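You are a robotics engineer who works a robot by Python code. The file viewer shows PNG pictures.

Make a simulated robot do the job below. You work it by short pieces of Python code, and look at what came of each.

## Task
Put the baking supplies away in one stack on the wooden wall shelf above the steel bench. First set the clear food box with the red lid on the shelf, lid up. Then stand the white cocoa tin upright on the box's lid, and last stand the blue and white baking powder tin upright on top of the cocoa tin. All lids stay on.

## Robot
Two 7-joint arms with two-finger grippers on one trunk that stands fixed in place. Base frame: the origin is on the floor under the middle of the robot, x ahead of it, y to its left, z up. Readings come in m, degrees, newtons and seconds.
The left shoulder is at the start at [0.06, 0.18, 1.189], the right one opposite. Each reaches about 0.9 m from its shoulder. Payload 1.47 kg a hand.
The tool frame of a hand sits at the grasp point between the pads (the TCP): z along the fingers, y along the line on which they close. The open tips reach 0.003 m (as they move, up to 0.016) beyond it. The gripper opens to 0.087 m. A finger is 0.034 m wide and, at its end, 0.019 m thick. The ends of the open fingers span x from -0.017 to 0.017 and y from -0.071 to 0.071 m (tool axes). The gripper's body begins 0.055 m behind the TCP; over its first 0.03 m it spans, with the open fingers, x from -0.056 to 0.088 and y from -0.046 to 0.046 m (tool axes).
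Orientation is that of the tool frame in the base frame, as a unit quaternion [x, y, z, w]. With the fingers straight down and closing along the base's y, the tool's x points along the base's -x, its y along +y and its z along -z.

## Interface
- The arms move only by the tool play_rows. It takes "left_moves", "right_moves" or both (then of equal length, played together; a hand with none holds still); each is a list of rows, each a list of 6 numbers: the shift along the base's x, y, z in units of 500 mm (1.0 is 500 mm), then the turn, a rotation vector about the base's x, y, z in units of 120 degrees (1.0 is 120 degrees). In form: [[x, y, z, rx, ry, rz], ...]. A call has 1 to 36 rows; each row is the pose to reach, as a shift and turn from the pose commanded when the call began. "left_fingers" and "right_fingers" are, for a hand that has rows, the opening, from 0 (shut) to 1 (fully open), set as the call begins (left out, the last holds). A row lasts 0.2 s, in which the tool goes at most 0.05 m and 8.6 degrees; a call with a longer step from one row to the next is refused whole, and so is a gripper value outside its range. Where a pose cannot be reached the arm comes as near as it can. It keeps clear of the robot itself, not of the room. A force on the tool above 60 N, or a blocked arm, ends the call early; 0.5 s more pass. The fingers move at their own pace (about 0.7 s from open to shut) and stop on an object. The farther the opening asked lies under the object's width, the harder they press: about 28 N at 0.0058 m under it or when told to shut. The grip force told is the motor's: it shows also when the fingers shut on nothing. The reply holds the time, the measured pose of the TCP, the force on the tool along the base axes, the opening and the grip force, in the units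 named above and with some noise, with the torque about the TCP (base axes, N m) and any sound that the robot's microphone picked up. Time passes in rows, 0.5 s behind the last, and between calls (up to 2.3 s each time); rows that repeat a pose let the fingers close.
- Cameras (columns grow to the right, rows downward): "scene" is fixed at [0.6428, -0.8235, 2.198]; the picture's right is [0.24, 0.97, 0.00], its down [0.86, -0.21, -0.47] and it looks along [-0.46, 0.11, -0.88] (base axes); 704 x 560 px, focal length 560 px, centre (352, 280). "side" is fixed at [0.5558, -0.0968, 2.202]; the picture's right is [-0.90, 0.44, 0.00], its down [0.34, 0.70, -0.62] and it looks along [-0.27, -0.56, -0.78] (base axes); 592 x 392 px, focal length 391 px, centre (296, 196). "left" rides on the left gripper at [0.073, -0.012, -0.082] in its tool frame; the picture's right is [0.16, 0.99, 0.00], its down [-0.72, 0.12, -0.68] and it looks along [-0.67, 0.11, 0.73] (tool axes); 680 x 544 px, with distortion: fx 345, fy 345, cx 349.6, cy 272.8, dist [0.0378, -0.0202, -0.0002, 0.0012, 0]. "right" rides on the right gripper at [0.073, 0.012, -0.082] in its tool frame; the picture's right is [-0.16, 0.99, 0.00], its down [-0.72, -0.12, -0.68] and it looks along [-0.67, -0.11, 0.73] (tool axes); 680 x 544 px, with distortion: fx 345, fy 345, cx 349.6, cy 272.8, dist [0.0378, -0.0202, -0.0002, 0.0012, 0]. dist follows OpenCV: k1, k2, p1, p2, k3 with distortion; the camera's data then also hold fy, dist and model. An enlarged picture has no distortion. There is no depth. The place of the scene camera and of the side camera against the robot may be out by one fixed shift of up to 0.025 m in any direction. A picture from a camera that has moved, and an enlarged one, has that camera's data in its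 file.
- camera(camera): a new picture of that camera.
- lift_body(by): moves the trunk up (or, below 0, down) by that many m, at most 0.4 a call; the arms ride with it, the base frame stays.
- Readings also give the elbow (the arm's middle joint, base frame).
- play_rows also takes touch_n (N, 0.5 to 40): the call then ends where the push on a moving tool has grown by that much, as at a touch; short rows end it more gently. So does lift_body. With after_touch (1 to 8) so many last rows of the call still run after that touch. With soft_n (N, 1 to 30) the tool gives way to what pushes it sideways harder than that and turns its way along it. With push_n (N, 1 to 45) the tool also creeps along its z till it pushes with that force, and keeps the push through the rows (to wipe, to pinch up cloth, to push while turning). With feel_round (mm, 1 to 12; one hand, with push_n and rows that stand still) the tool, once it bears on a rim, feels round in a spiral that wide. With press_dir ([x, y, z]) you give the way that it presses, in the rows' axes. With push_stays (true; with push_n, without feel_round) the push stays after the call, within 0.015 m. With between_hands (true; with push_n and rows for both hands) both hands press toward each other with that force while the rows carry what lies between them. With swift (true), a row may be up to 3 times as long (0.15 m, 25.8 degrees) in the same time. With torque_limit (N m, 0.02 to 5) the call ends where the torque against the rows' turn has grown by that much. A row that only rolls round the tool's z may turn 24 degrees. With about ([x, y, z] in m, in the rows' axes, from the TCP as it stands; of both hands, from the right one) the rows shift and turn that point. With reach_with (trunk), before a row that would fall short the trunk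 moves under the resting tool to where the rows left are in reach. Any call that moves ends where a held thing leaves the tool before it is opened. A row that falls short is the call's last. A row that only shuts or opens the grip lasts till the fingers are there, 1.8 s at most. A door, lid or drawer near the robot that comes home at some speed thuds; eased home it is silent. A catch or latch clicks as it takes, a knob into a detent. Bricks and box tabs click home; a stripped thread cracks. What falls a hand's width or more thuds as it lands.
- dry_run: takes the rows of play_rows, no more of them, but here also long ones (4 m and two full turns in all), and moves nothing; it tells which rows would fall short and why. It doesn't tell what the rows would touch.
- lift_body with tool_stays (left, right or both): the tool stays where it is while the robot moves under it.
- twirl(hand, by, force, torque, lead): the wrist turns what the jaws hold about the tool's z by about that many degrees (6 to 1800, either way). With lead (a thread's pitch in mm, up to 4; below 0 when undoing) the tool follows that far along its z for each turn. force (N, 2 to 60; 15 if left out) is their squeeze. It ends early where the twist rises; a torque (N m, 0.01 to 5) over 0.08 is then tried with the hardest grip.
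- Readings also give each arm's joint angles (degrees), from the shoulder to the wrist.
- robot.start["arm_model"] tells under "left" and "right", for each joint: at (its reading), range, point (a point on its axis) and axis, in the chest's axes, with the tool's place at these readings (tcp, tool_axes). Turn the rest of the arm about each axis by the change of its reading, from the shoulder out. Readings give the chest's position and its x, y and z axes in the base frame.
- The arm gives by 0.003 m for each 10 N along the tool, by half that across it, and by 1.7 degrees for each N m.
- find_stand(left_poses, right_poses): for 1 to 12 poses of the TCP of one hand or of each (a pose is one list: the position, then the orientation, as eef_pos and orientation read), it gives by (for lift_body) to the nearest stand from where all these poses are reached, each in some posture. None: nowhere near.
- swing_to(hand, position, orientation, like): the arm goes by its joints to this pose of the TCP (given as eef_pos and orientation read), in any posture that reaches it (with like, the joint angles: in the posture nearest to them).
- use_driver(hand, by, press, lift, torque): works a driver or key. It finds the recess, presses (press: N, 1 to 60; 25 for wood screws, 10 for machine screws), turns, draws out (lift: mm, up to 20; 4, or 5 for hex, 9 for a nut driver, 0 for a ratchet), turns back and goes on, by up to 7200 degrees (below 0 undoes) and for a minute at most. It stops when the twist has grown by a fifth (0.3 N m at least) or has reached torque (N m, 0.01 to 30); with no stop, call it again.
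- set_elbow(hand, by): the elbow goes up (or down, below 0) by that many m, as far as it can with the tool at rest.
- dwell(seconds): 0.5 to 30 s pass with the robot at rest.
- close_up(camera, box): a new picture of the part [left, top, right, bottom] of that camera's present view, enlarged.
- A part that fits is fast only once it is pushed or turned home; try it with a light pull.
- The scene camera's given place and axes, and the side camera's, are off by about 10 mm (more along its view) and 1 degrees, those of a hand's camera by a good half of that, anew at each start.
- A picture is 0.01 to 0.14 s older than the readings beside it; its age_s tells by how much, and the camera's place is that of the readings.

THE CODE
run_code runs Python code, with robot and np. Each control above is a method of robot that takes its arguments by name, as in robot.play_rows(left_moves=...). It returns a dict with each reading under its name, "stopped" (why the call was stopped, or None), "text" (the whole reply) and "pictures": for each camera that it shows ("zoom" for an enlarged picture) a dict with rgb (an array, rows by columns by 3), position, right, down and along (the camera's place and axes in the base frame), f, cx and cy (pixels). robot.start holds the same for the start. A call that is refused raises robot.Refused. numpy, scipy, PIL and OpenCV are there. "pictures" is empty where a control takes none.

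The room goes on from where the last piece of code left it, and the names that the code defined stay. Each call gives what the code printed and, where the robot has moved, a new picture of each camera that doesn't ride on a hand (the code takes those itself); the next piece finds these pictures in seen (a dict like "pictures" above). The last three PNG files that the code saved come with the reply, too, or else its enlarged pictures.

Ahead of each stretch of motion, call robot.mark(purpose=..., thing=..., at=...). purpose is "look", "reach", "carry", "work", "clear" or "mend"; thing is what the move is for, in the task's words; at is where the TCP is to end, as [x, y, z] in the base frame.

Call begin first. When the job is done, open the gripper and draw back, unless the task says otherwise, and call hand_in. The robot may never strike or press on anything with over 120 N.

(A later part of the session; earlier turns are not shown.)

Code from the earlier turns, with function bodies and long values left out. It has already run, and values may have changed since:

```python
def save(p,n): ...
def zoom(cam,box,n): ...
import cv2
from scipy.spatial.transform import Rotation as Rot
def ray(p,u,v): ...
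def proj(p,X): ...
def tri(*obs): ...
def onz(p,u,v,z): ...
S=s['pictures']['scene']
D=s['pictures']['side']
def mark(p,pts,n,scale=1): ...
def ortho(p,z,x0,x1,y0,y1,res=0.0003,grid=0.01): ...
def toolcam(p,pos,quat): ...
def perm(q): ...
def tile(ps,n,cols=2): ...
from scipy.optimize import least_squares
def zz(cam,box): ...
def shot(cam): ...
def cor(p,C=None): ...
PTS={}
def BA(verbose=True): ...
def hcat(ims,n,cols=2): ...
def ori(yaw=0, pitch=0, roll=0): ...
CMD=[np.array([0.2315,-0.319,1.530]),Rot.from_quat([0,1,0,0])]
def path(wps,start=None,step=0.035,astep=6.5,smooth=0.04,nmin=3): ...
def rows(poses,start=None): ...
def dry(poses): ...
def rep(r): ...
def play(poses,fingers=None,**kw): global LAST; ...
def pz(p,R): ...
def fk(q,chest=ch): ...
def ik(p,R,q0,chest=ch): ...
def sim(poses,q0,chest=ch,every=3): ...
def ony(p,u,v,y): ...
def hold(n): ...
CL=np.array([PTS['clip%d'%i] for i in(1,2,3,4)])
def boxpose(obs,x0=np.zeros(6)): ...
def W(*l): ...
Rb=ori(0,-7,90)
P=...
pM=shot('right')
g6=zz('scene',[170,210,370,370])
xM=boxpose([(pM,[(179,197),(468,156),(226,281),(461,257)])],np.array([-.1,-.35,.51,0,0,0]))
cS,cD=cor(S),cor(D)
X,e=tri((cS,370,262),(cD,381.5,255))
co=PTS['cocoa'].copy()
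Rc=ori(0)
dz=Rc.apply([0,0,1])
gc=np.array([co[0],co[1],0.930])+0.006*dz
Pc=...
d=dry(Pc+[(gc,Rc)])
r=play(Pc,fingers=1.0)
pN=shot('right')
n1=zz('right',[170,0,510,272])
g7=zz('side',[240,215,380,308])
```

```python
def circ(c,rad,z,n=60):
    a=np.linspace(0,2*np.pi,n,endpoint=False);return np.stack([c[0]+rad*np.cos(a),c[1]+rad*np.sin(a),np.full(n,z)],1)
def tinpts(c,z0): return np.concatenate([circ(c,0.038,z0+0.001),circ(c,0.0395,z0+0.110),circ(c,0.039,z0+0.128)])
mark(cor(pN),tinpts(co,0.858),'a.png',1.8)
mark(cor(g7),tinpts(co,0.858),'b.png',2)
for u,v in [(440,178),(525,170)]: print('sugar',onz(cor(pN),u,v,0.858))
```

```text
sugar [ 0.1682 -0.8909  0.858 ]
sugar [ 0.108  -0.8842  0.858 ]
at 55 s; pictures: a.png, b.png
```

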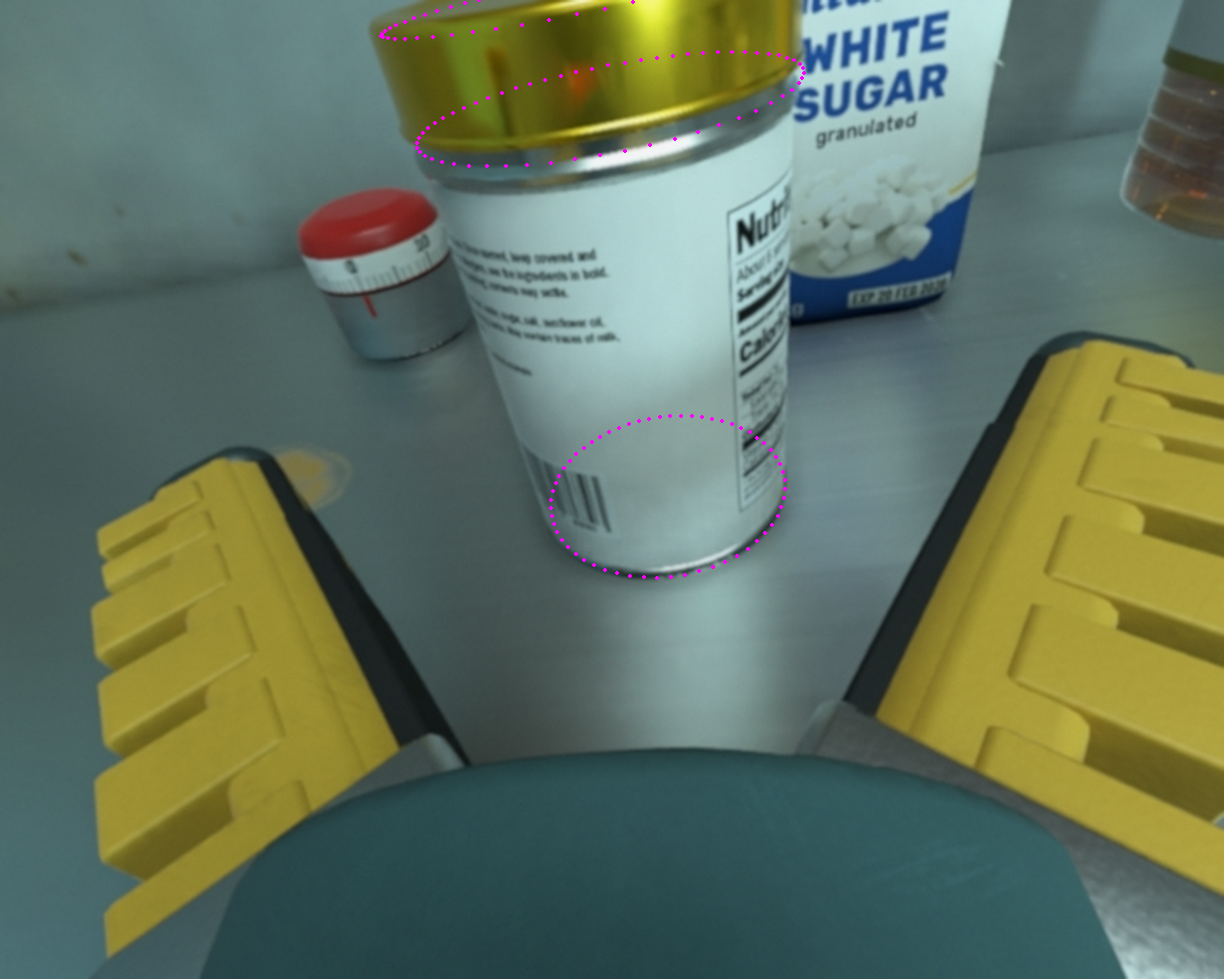

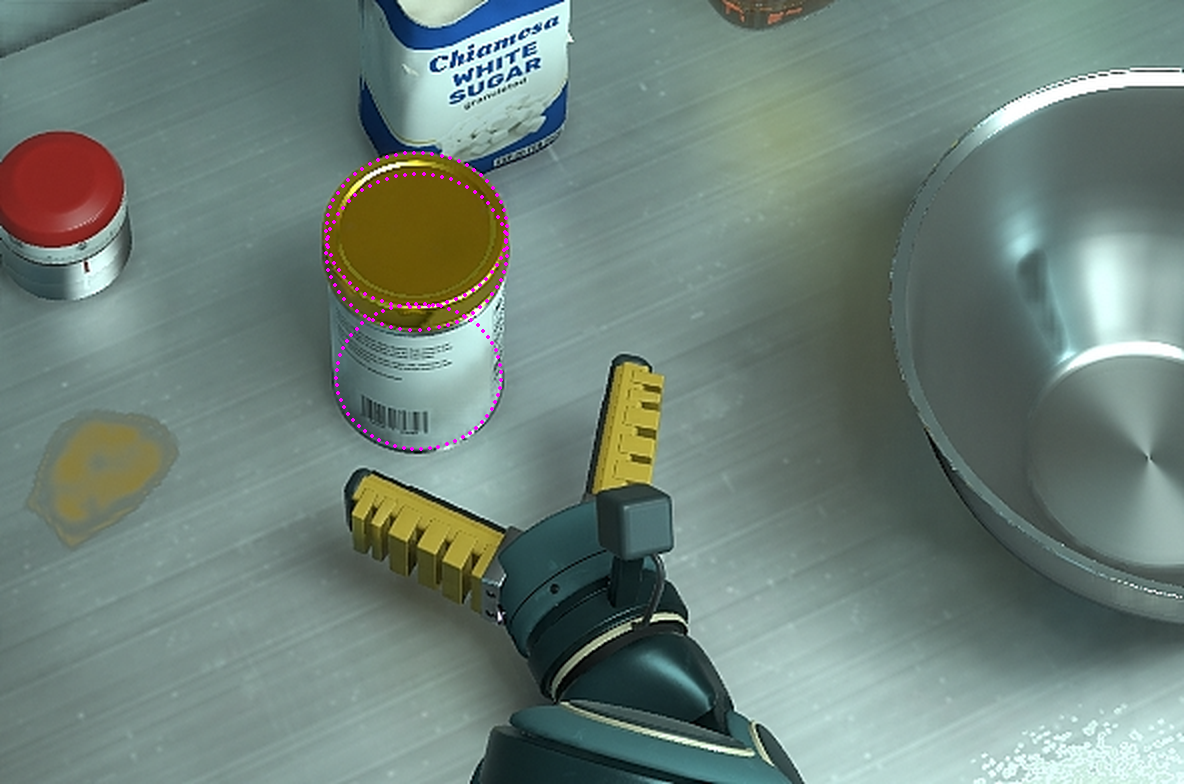

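```python
gc=np.array([0.2285,-0.801,0.930])
r=play(path([(gc,Rc)],step=0.018))
pO=shot('right')
r=play(hold(1),fingers=0.0);rP=r
pP=shot('right');tile([pO,pP],'a.png')
g7=zz('side',[240,215,380,308]);save(g7,'b.png')
g6=zz('scene',[290,330,430,441]);save(g6,'c.png')
```

```text
stopped None | t 56.3 pos [0.229, -0.801, 0.9278] cmd [ 0.2285 -0.801   0.93  ] roterr [0.11 0.23 0.11]
F [0.1, 0.2, -0.1] M [0.01, 0.02, 0.01] open 0.0872 grip 0.1 q [41.5, 73.4, -45.6, 89.7, -139.2, 66.3, 20.3] elbow [0.3103, -0.45, 1.2122] chest [0.0297, 0.0003, 1.2282]
  > right joints allow a turn about the tool's z of: [180.0, -240.0]
stopped None | t 57.5 pos [0.2291, -0.8009, 0.9278] cmd [ 0.2285 -0.801   0.93  ] roterr [0.06 0.17 0.06]
F [0.3, -0.3, -0.1] M [0.05, -0.02, 0.0] open 0.0768 grip 24.3 q [41.5, 73.4, -45.6, 89.7, -139.2, 66.3, 20.3] elbow [0.3103, -0.45, 1.2122] chest [0.0297, 0.0004, 1.2282]
  > right joints allow a turn about the tool's z of: [180.0, -240.0]
a.png 680 544
at 58 s; pictures: scene, side, a.png, b.png, c.png
```

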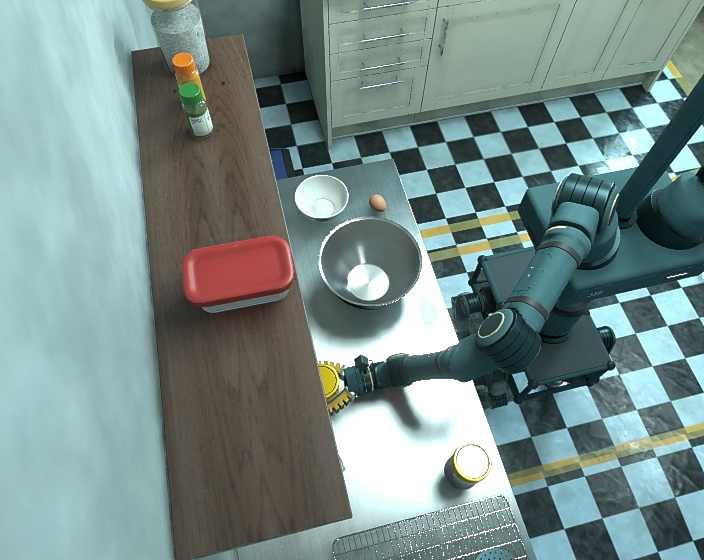

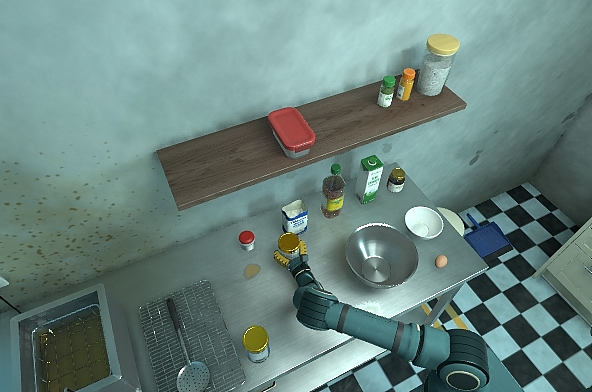

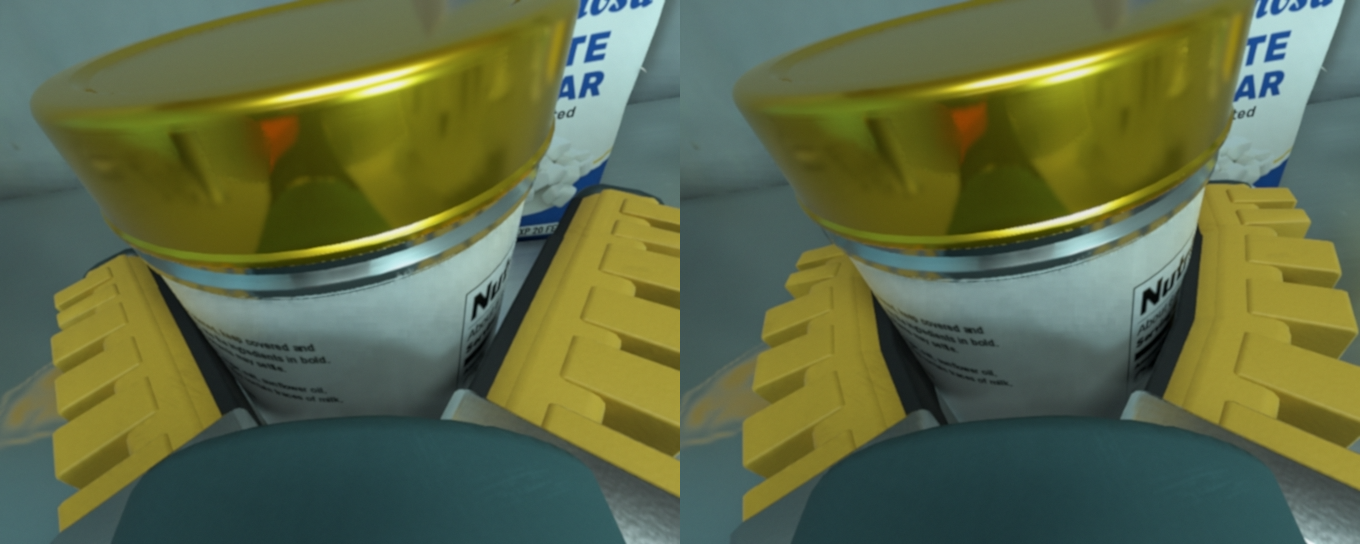

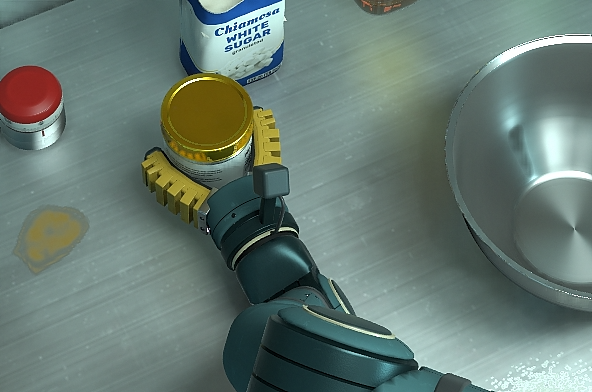

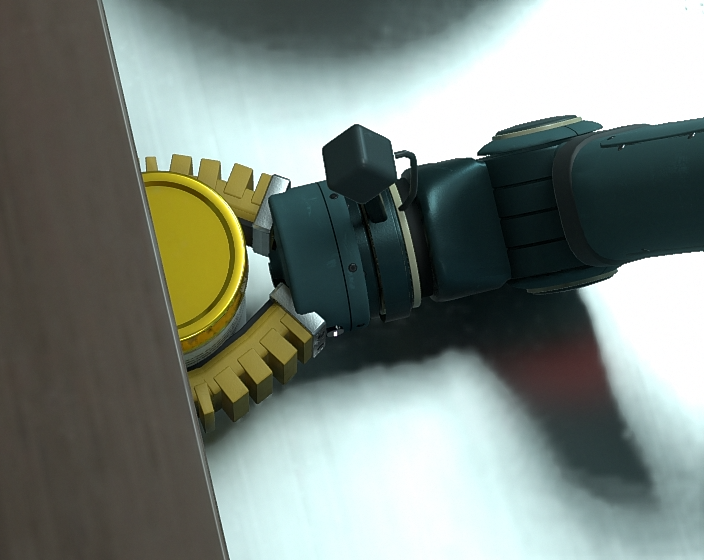

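```python
gP=g7
robot.mark(purpose='carry',thing='white cocoa tin',at=[0.169,-0.901,1.507])
r=play(path([([0.229,-0.785,0.965],Rc)],step=0.014));rQ=r
pQ=shot('right');tile([pP,pQ],'a.png')
g7=zz('side',[240,215,338,280]);g6=zz('scene',[290,330,407,423])
hcat([ortho(cor(gP),0.9865,0.17,0.29,-0.86,-0.74,res=0.00025),ortho(cor(g7),1.0215,0.17,0.29,-0.84,-0.72,res=0.00025),ortho(cor(g6),1.0215,0.17,0.29,-0.84,-0.72,res=0.00025)],'b.png',3)
```

```text
stopped None | t 58.8 pos [0.2279, -0.7841, 0.9623] cmd [ 0.229 -0.785  0.965] roterr [0.11 0.11 0.  ]
F [-0.9, -0.2, -4.3] M [-0.04, 0.0, -0.03] open 0.0768 grip 24.6 q [37.7, 68.5, -47.0, 97.6, -140.8, 67.7, 21.7] elbow [0.3212, -0.4374, 1.2504] chest [0.0299, 0.0001, 1.2282]
  > right joints allow a turn about the tool's z of: [180.0, -250.0]
a.png 680 544
at 59 s; pictures: scene, side, a.png, b.png
```

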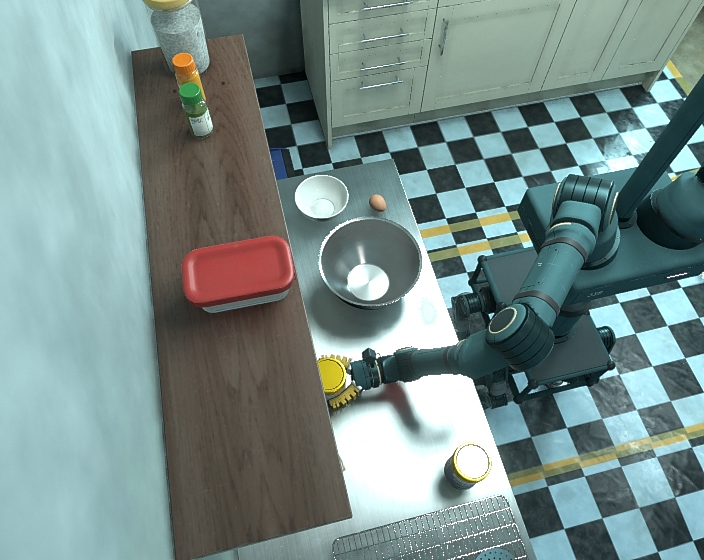

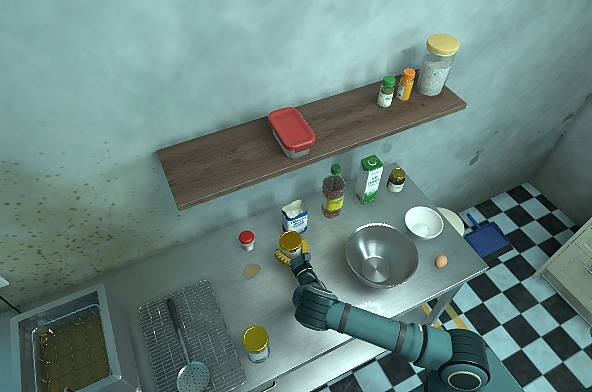

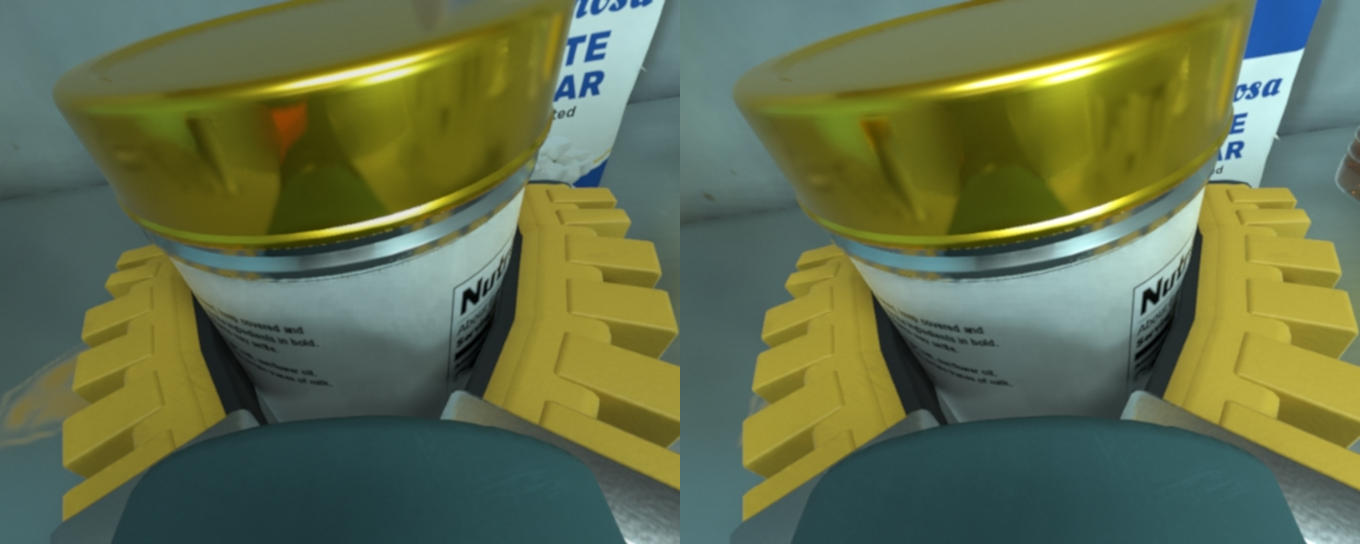

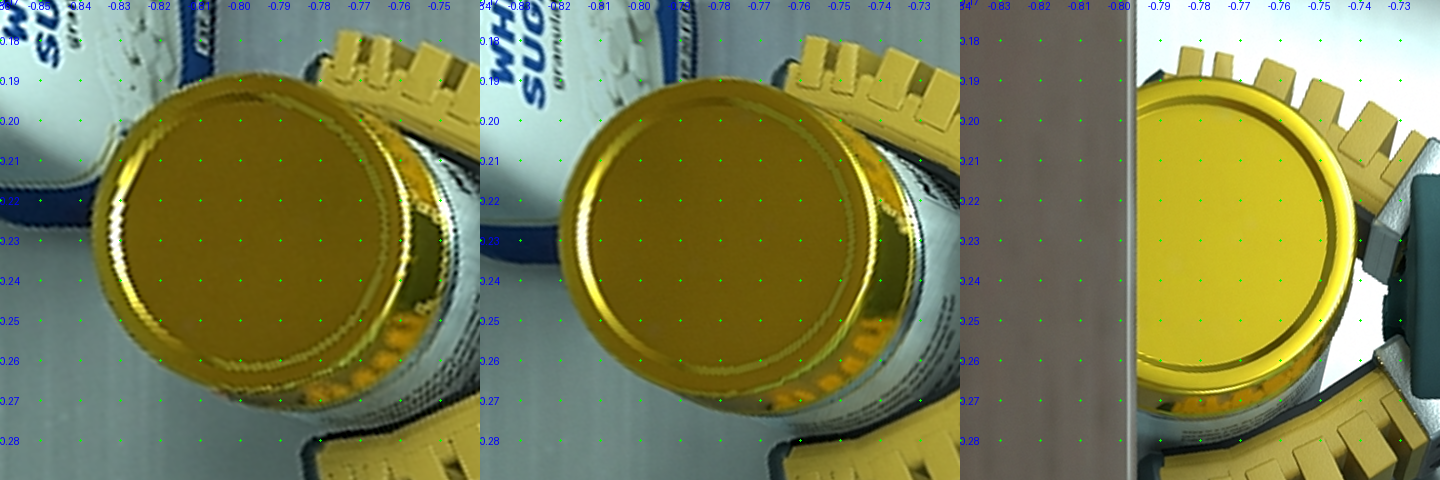

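```python
P=path([([0.235,-0.70,1.08],Rc),([0.205,-0.69,1.35],Rc),([0.18,-0.71,1.55],Rc),([0.169,-0.885,1.537],Rc),([0.169,-0.902,1.520],Rc)],step=0.032,smooth=0.035)
d=dry(P);assert 'every row' in d['text']
for p,_ in P[12:]: print(p.round(3),end=' ')
r=play(P);rR=r
pR2=shot('right');save(pR2,'a.png')
g6=zz('scene',[130,170,330,330]);g7=zz('side',[220,65,360,165]);tile([g6,g7],'b.png')
zt=r['right_eef_pos'][2]+0.059
hcat([ortho(cor(p),zt,0.11,0.23,-0.96,-0.84,res=0.00025) for p in(g6,g7)],'c.png')
```

```text
every row is in reach
[ 0.209 -0.691  1.313] [ 0.206 -0.691  1.344] [ 0.202 -0.693  1.375] [ 0.198 -0.696  1.406] [ 0.194 -0.699  1.437] [ 0.19  -0.702  1.468] [ 0.186 -0.705  1.499] [ 0.183 -0.709  1.528] [ 0.18  -0.725  1.545] [ 0.177 -0.752  1.547] [ 0.175 -0.784  1.545] [ 0.173 -0.815  1.542] [ 0.171 -0.846  1.54 ] [ 0.17  -0.876  1.534] [ 0.169 -0.894  1.525] [ 0.169 -0.902  1.52 ] stopped None | t 65.1 pos [0.1694, -0.9019, 1.5188] cmd [ 0.169 -0.902  1.52 ] roterr [0.   0.23 0.  ]
F [0.3, 0.3, -3.8] M [-0.01, 0.0, 0.01] open 0.0768 grip 24.2 q [-49.8, -21.6, -98.5, 71.1, -126.6, 33.7, -86.4] elbow [0.0005, -0.4188, 1.5011] chest [0.0297, 0.0001, 1.2286]
  > right joints allow a turn about the tool's z of: [310.0, -100.0]
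b.png 704 560
at 65 s; pictures: scene, side, a.png, b.png, c.png
```

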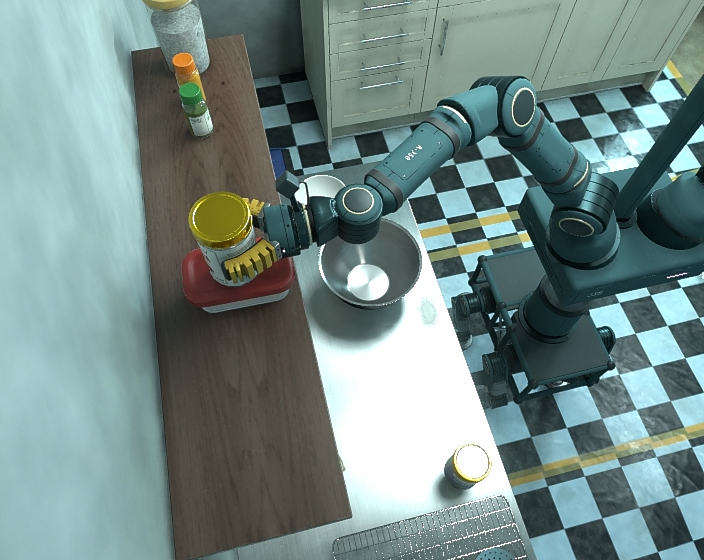

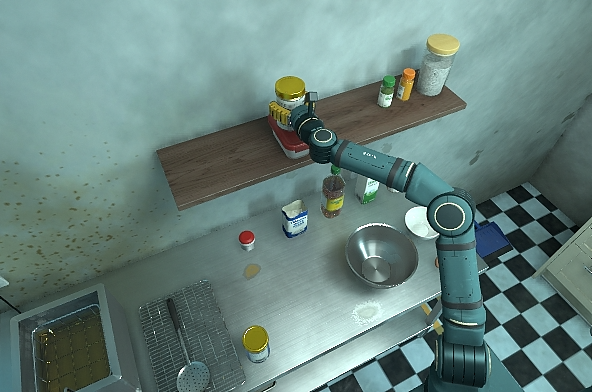

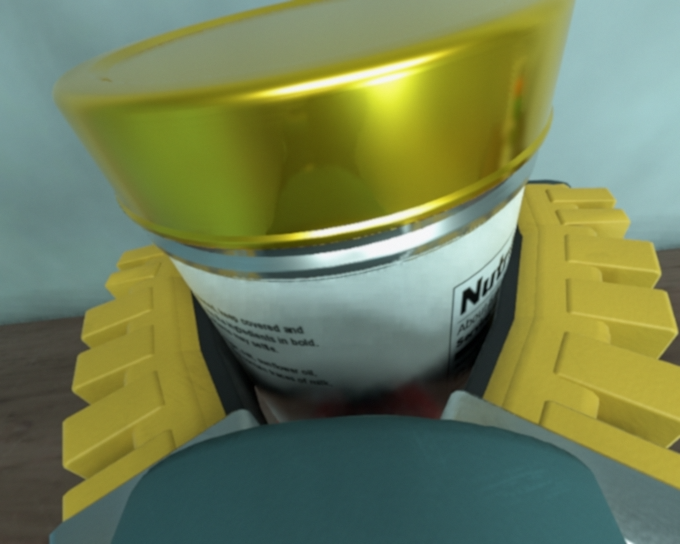

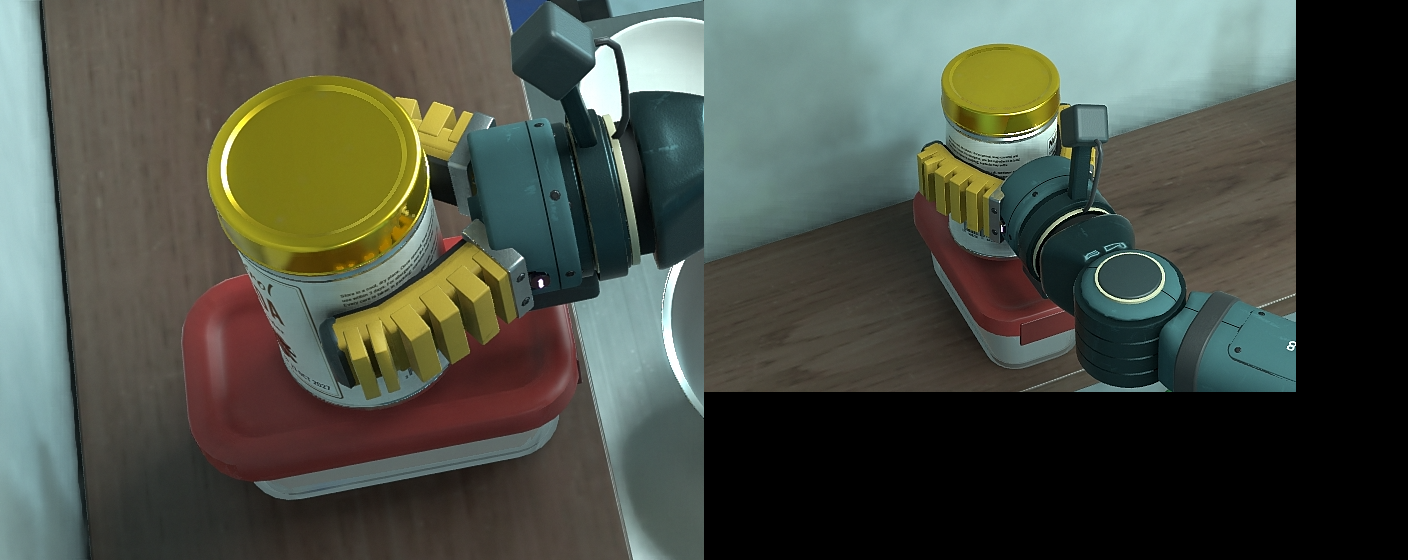

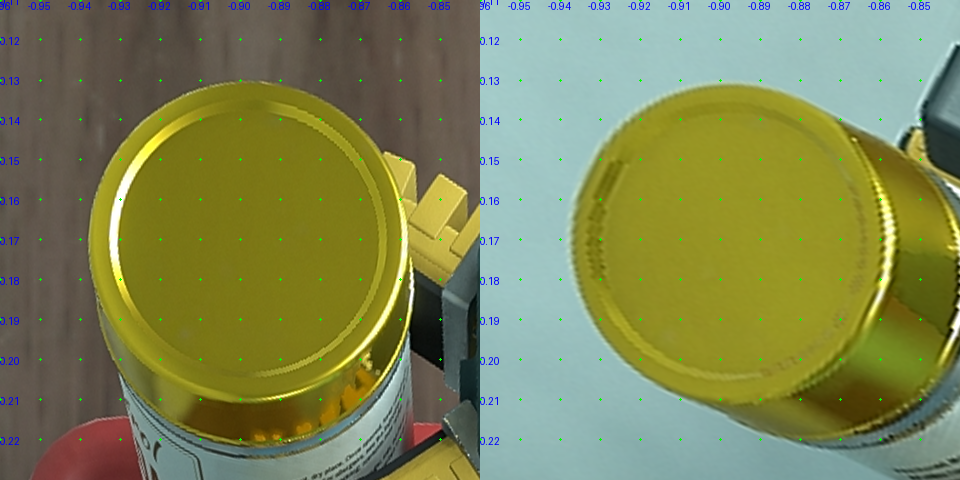

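```python
P=[(np.array([0.1685,-0.902,z]),Rc) for z in (1.517,1.513,1.511,1.509,1.5075,1.506,1.5045,1.503,1.5015,1.500)]
r=play(P,touch_n=3.5)
pS=shot('right');save(pS,'a.png')
g6=zz('scene',[130,170,330,330]);g7=zz('side',[220,65,360,165]);tile([g6,g7],'b.png')
```

```text
stopped stopped in row 8 (right hand): the force on the tool changed by as much as was asked; the commanded pose now lies on the row's line, as far along as the tool got | t 67.2 pos [0.1688, -0.9002, 1.5062] cmd [ 0.1688 -0.9002  1.5062] roterr [0. 0. 0.]
F [0.0, 0.2, -2.2] M [-0.02, -0.02, 0.0] open 0.0768 grip 24.1 q [-49.3, -22.2, -98.1, 73.1, -129.6, 34.6, -83.4] elbow [-0.0041, -0.4197, 1.4994] chest [0.0297, 0.0002, 1.2286]
  > right joints allow a turn about the tool's z of: [310.0, -110.0]
  > stopped in row 8 (right hand): the force on the tool changed by as much as was asked; the commanded pose now lies on the row's line, as far along as the tool got
b.png 704 560
at 67 s; pictures: scene, side, a.png, b.png
```

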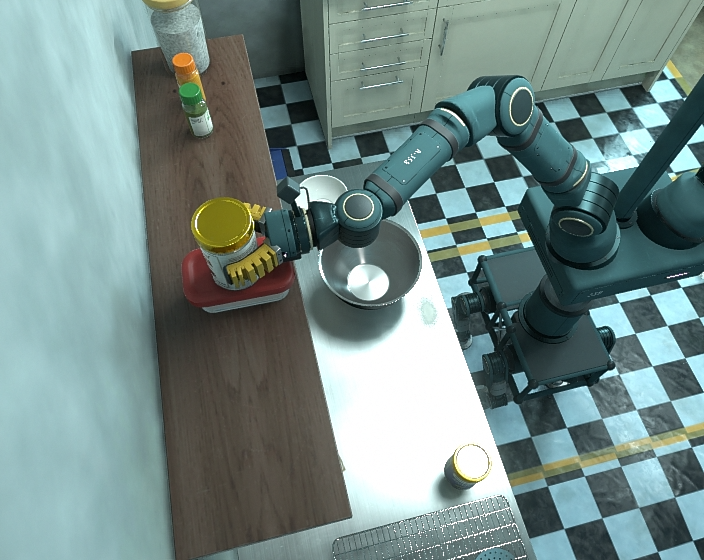

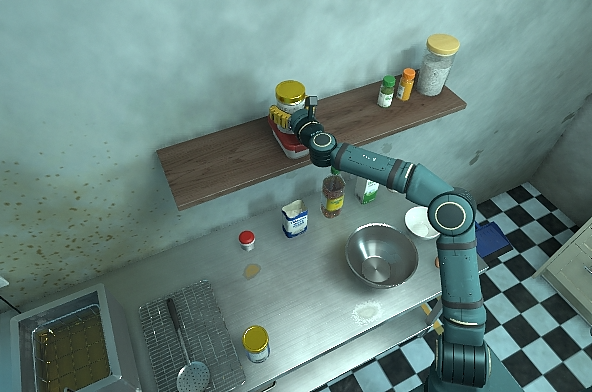

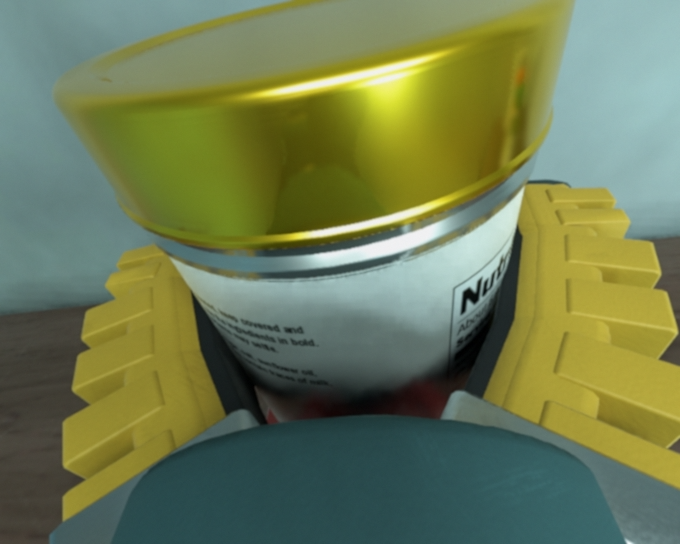

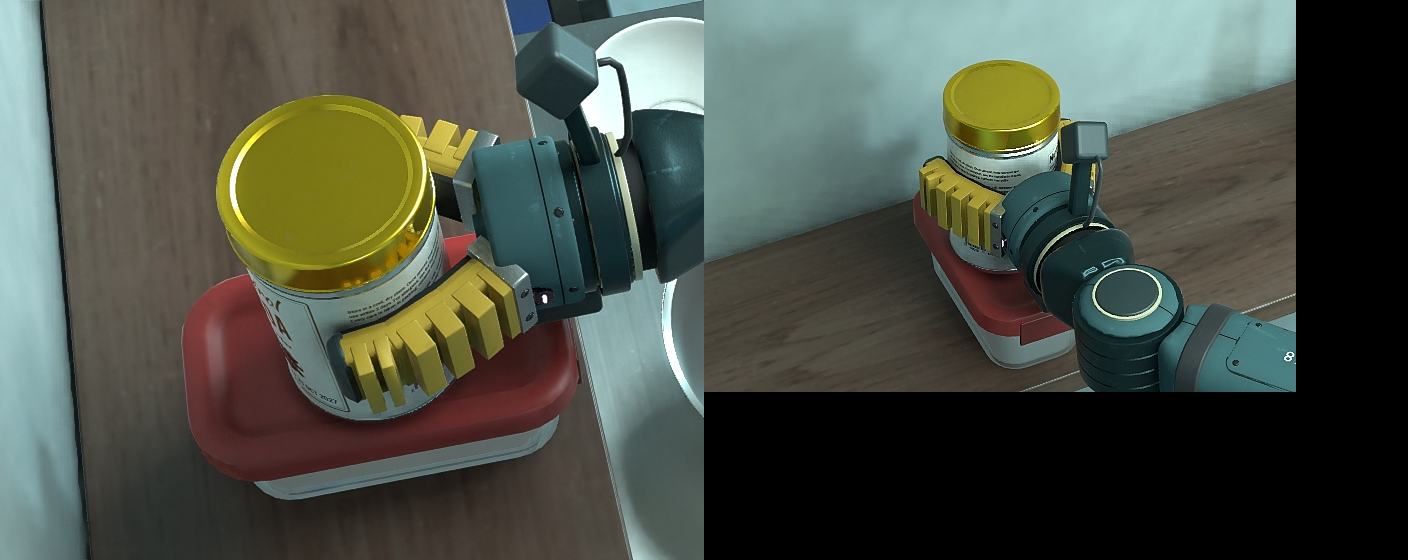

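```python
CMD[0]=np.array([0.1685,-0.902,1.507]);CMD[1]=Rc
robot.mark(purpose='clear',thing='white cocoa tin',at=[0.175,-0.74,1.51])
r=play(hold(1),fingers=1.0)
pT=shot('right');save(pT,'a.png')
g6=zz('scene',[130,170,330,330]);g7=zz('side',[220,65,360,165]);tile([g6,g7],'b.png')
hcat([ortho(cor(p),1.565,0.11,0.23,-0.96,-0.84,res=0.00025) for p in(g6,g7)],'c.png')
bp=PTS['bp'].copy();Rp=ori(30);dp=Rp.apply([0,0,1])
gp=np.array([bp[0],bp[1],0.929])+0.005*dp
Pp=path([([0.17,-0.80,1.512],Rc),([0.185,-0.71,1.50],Rc),([0.35,-0.56,1.17],ori(15)),(gp-0.13*dp+[0,0,0.03],Rp),(gp-0.08*dp,Rp)],step=0.036,smooth=0.03)
print(len(Pp),gp);dry(Pp+[(gp,Rp)])
for p,_ in Pp: print(p.round(3),end=' ')
```

```text
stopped None | t 67.7 pos [0.1689, -0.9001, 1.5064] cmd [ 0.1685 -0.902   1.507 ] roterr [0.06 0.29 0.17]
F [-0.1, 0.1, -0.1] M [0.0, 0.02, 0.01] open 0.0871 grip 0.1 q [-49.4, -22.3, -98.1, 73.0, -129.6, 34.6, -83.5] elbow [-0.0041, -0.4197, 1.4994] chest [0.0297, 0.0004, 1.2287]
  > right joints allow a turn about the tool's z of: [310.0, -110.0]
b.png 704 560
28 [ 0.4742 -0.5318  0.929 ]
every row is in reach
[ 0.169 -0.89   1.508] [ 0.169 -0.867  1.509] [ 0.17  -0.832  1.51 ] [ 0.171 -0.797  1.511] [ 0.176 -0.763  1.507] [ 0.182 -0.729  1.502] [ 0.192 -0.705  1.486] [ 0.206 -0.691  1.458] [ 0.221 -0.678  1.429] [ 0.235 -0.664  1.4  ] [ 0.25  -0.651  1.37 ] [ 0.264 -0.638  1.341] [ 0.279 -0.625  1.312] [ 0.293 -0.612  1.283] [ 0.308 -0.598  1.254] [ 0.322 -0.585  1.225] [ 0.337 -0.572  1.196] [ 0.35  -0.557  1.167] [ 0.359 -0.539  1.139] [ 0.367 -0.52   1.11 ] [ 0.375 -0.501  1.082] [ 0.383 -0.482  1.054] [ 0.391 -0.463  1.025] [ 0.399 -0.445  0.997] [ 0.407 -0.429  0.969] [ 0.419 -0.437  0.947] [ 0.429 -0.454  0.935] [ 0.434 -0.462  0.929]
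at 68 s; pictures: scene, side, a.png, b.png, c.png
```

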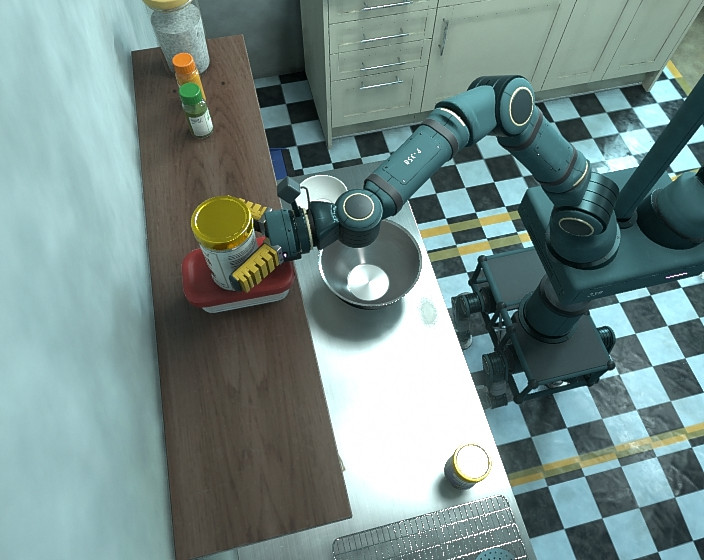

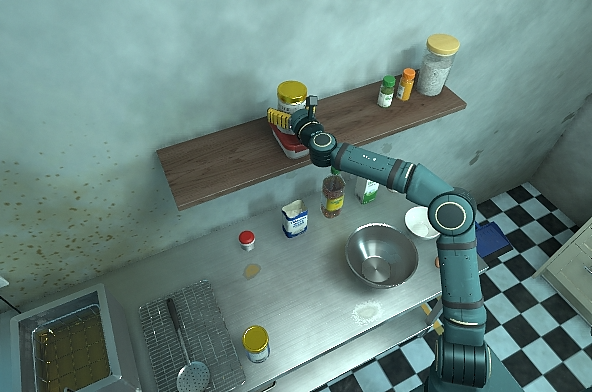

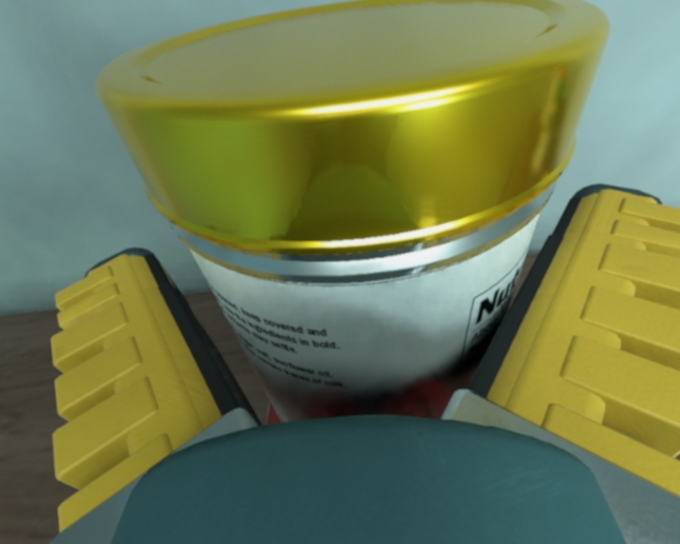

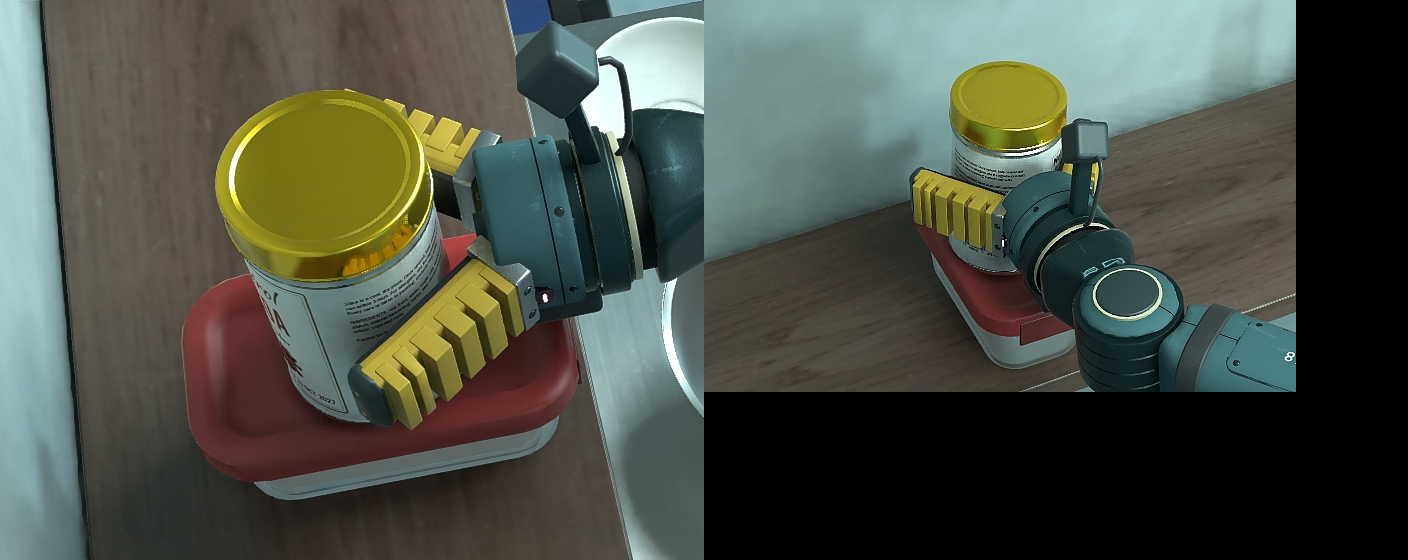

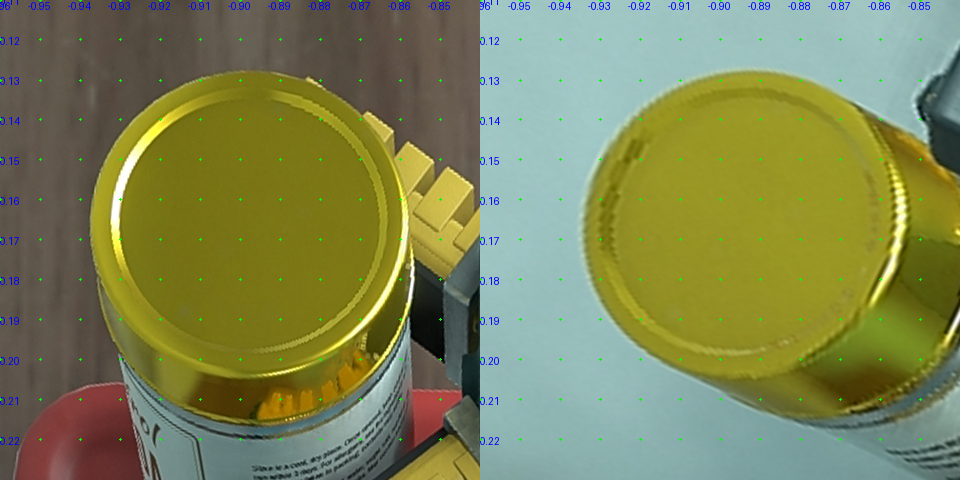

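```python
pU=shot('right');tile([pT,pU],'a.png')
g6=zz('scene',[170,185,320,320]);g7=zz('side',[245,70,345,165]);tile([g6,g7],'b.png')
hcat([ortho(cor(p),1.563,0.11,0.23,-0.96,-0.84,res=0.00025) for p in(g6,g7)],'c.png')
```

```text
a.png 680 544
b.png 704 560
at 68 s; pictures: a.png, b.png, c.png
```

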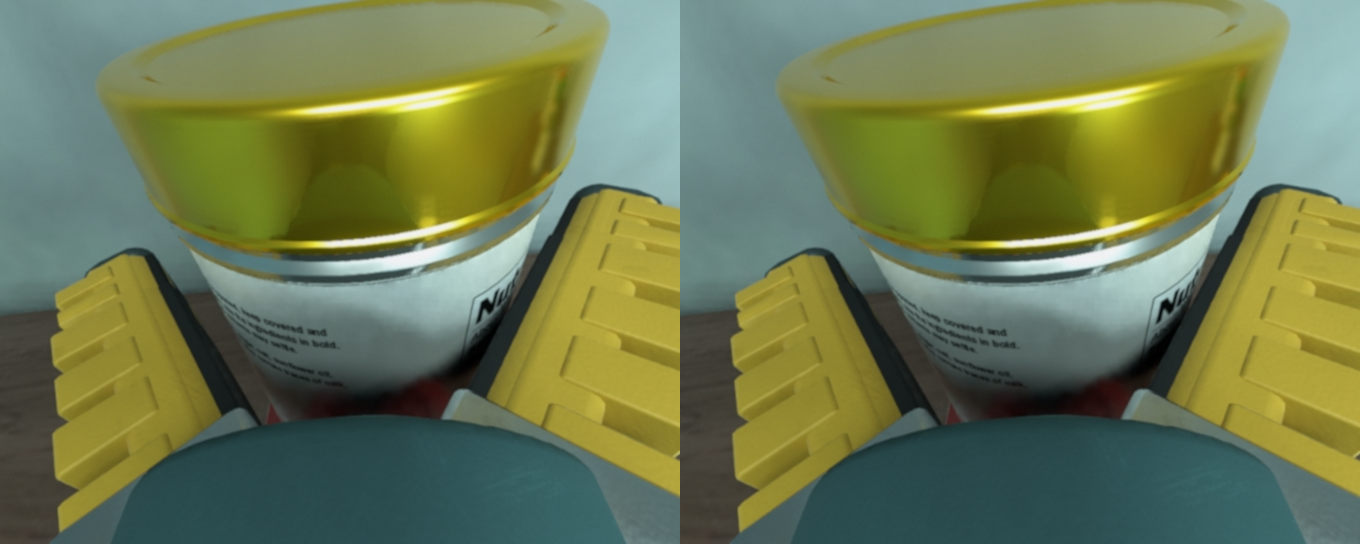

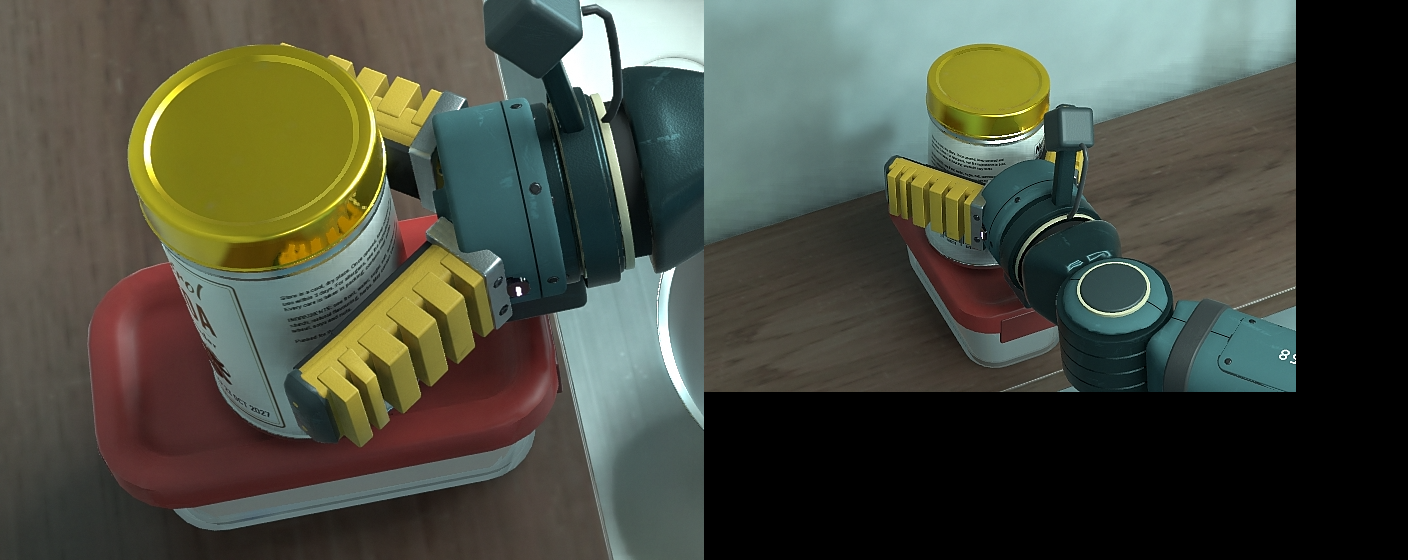

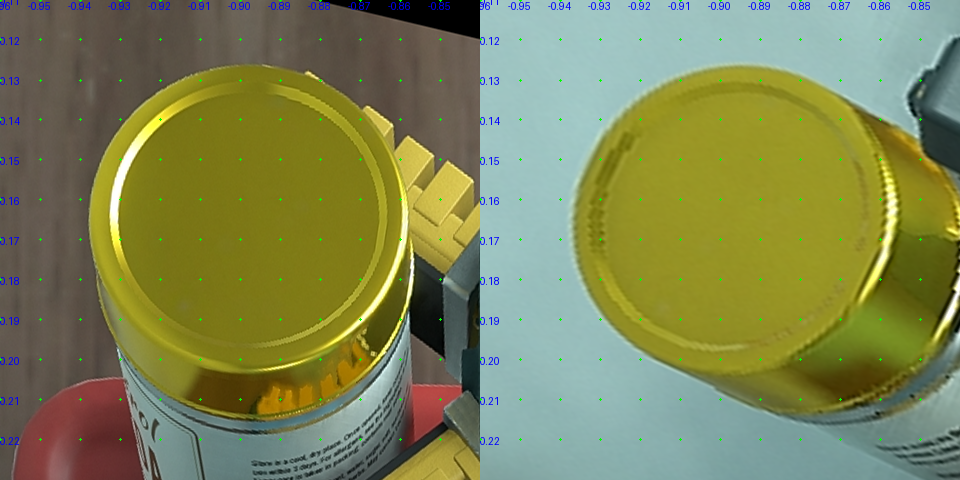

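```python
# track label texture between the held picture (pS) and the released one (pU)
cs=cor(pS);cu=cor(pU)
c0=np.array([0.1692,-0.8967]);rad=0.038
g0=cv2.cvtColor(pS['rgb'],cv2.COLOR_RGB2GRAY);g1_=cv2.cvtColor(pU['rgb'],cv2.COLOR_RGB2GRAY)
m=np.zeros_like(g0);cv2.fillPoly(m,[np.array([[225,305],[330,315],[335,385],[275,380]]),np.array([[448,282],[490,262],[485,315],[448,345]])],255)
p0=cv2.goodFeaturesToTrack(g0,80,0.02,5,mask=m)
p1,st,_=cv2.calcOpticalFlowPyrLK(g0,g1_,p0,(p0+np.float32([21,4])).copy(),winSize=(17,17),maxLevel=1,flags=cv2.OPTFLOW_USE_INITIAL_FLOW)
def oncyl(p,u,v,c,rad):
    o,d=ray(p,u,v);oc=o[:2]-c;a=d[:2]@d[:2];b=oc@d[:2];t=(-b-np.sqrt(b*b-a*(oc@oc-rad*rad)))/a;return o+t*d
X=np.array([oncyl(cs,*q[0],c0,rad) for q in p0]);U=p1[:,0]
gs=cor(zz('scene',[130,170,330,330]));gd=cor(zz('side',[220,65,360,165]))
Xs=np.array([oncyl(gs,349,411,c0,rad),oncyl(gs,311,303,c0,rad),onz(gs,325,179,1.564)]);Us=np.array([[347,414],[310,293],[324,171]])
Xd=np.array([onz(gd,297,95,1.564)]);Ud=np.array([[305,96]])
base=np.array([*c0,1.436])
def f(x):
    T=lambda Y:Rot.from_rotvec(x[3:]).apply(Y-base)+base+x[:3]
    return np.concatenate([(proj(cs,T(X))-U).ravel(),2*(proj(gs,T(Xs))-Us).ravel(),2*(proj(gd,T(Xd))-Ud).ravel()])
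so=least_squares(f,np.zeros(6),loss='soft_l1');print(len(X),so.x[:3],np.degrees(so.x[3:]),np.abs(so.fun).mean(),so.fun[-8:].round(1))
u1=zz('right',[410,230,590,400]);u2=zz('scene',[195,250,275,312]);u3=zz('side',[262,108,322,148]);u4=zz('scene',[225,190,305,254])
tile([u1,u2,u3,u4],'a.png')
```

```text
58 [ 0.0022 -0.0009 -0.001 ] [-0.5208 -3.4689 -0.104 ] 6.091081448640189 [-0.2 -0.7 -2.1  0.9  0.7 -3.8 -1.1 -3. ]
a.png 704 560
at 68 s; pictures: a.png
```

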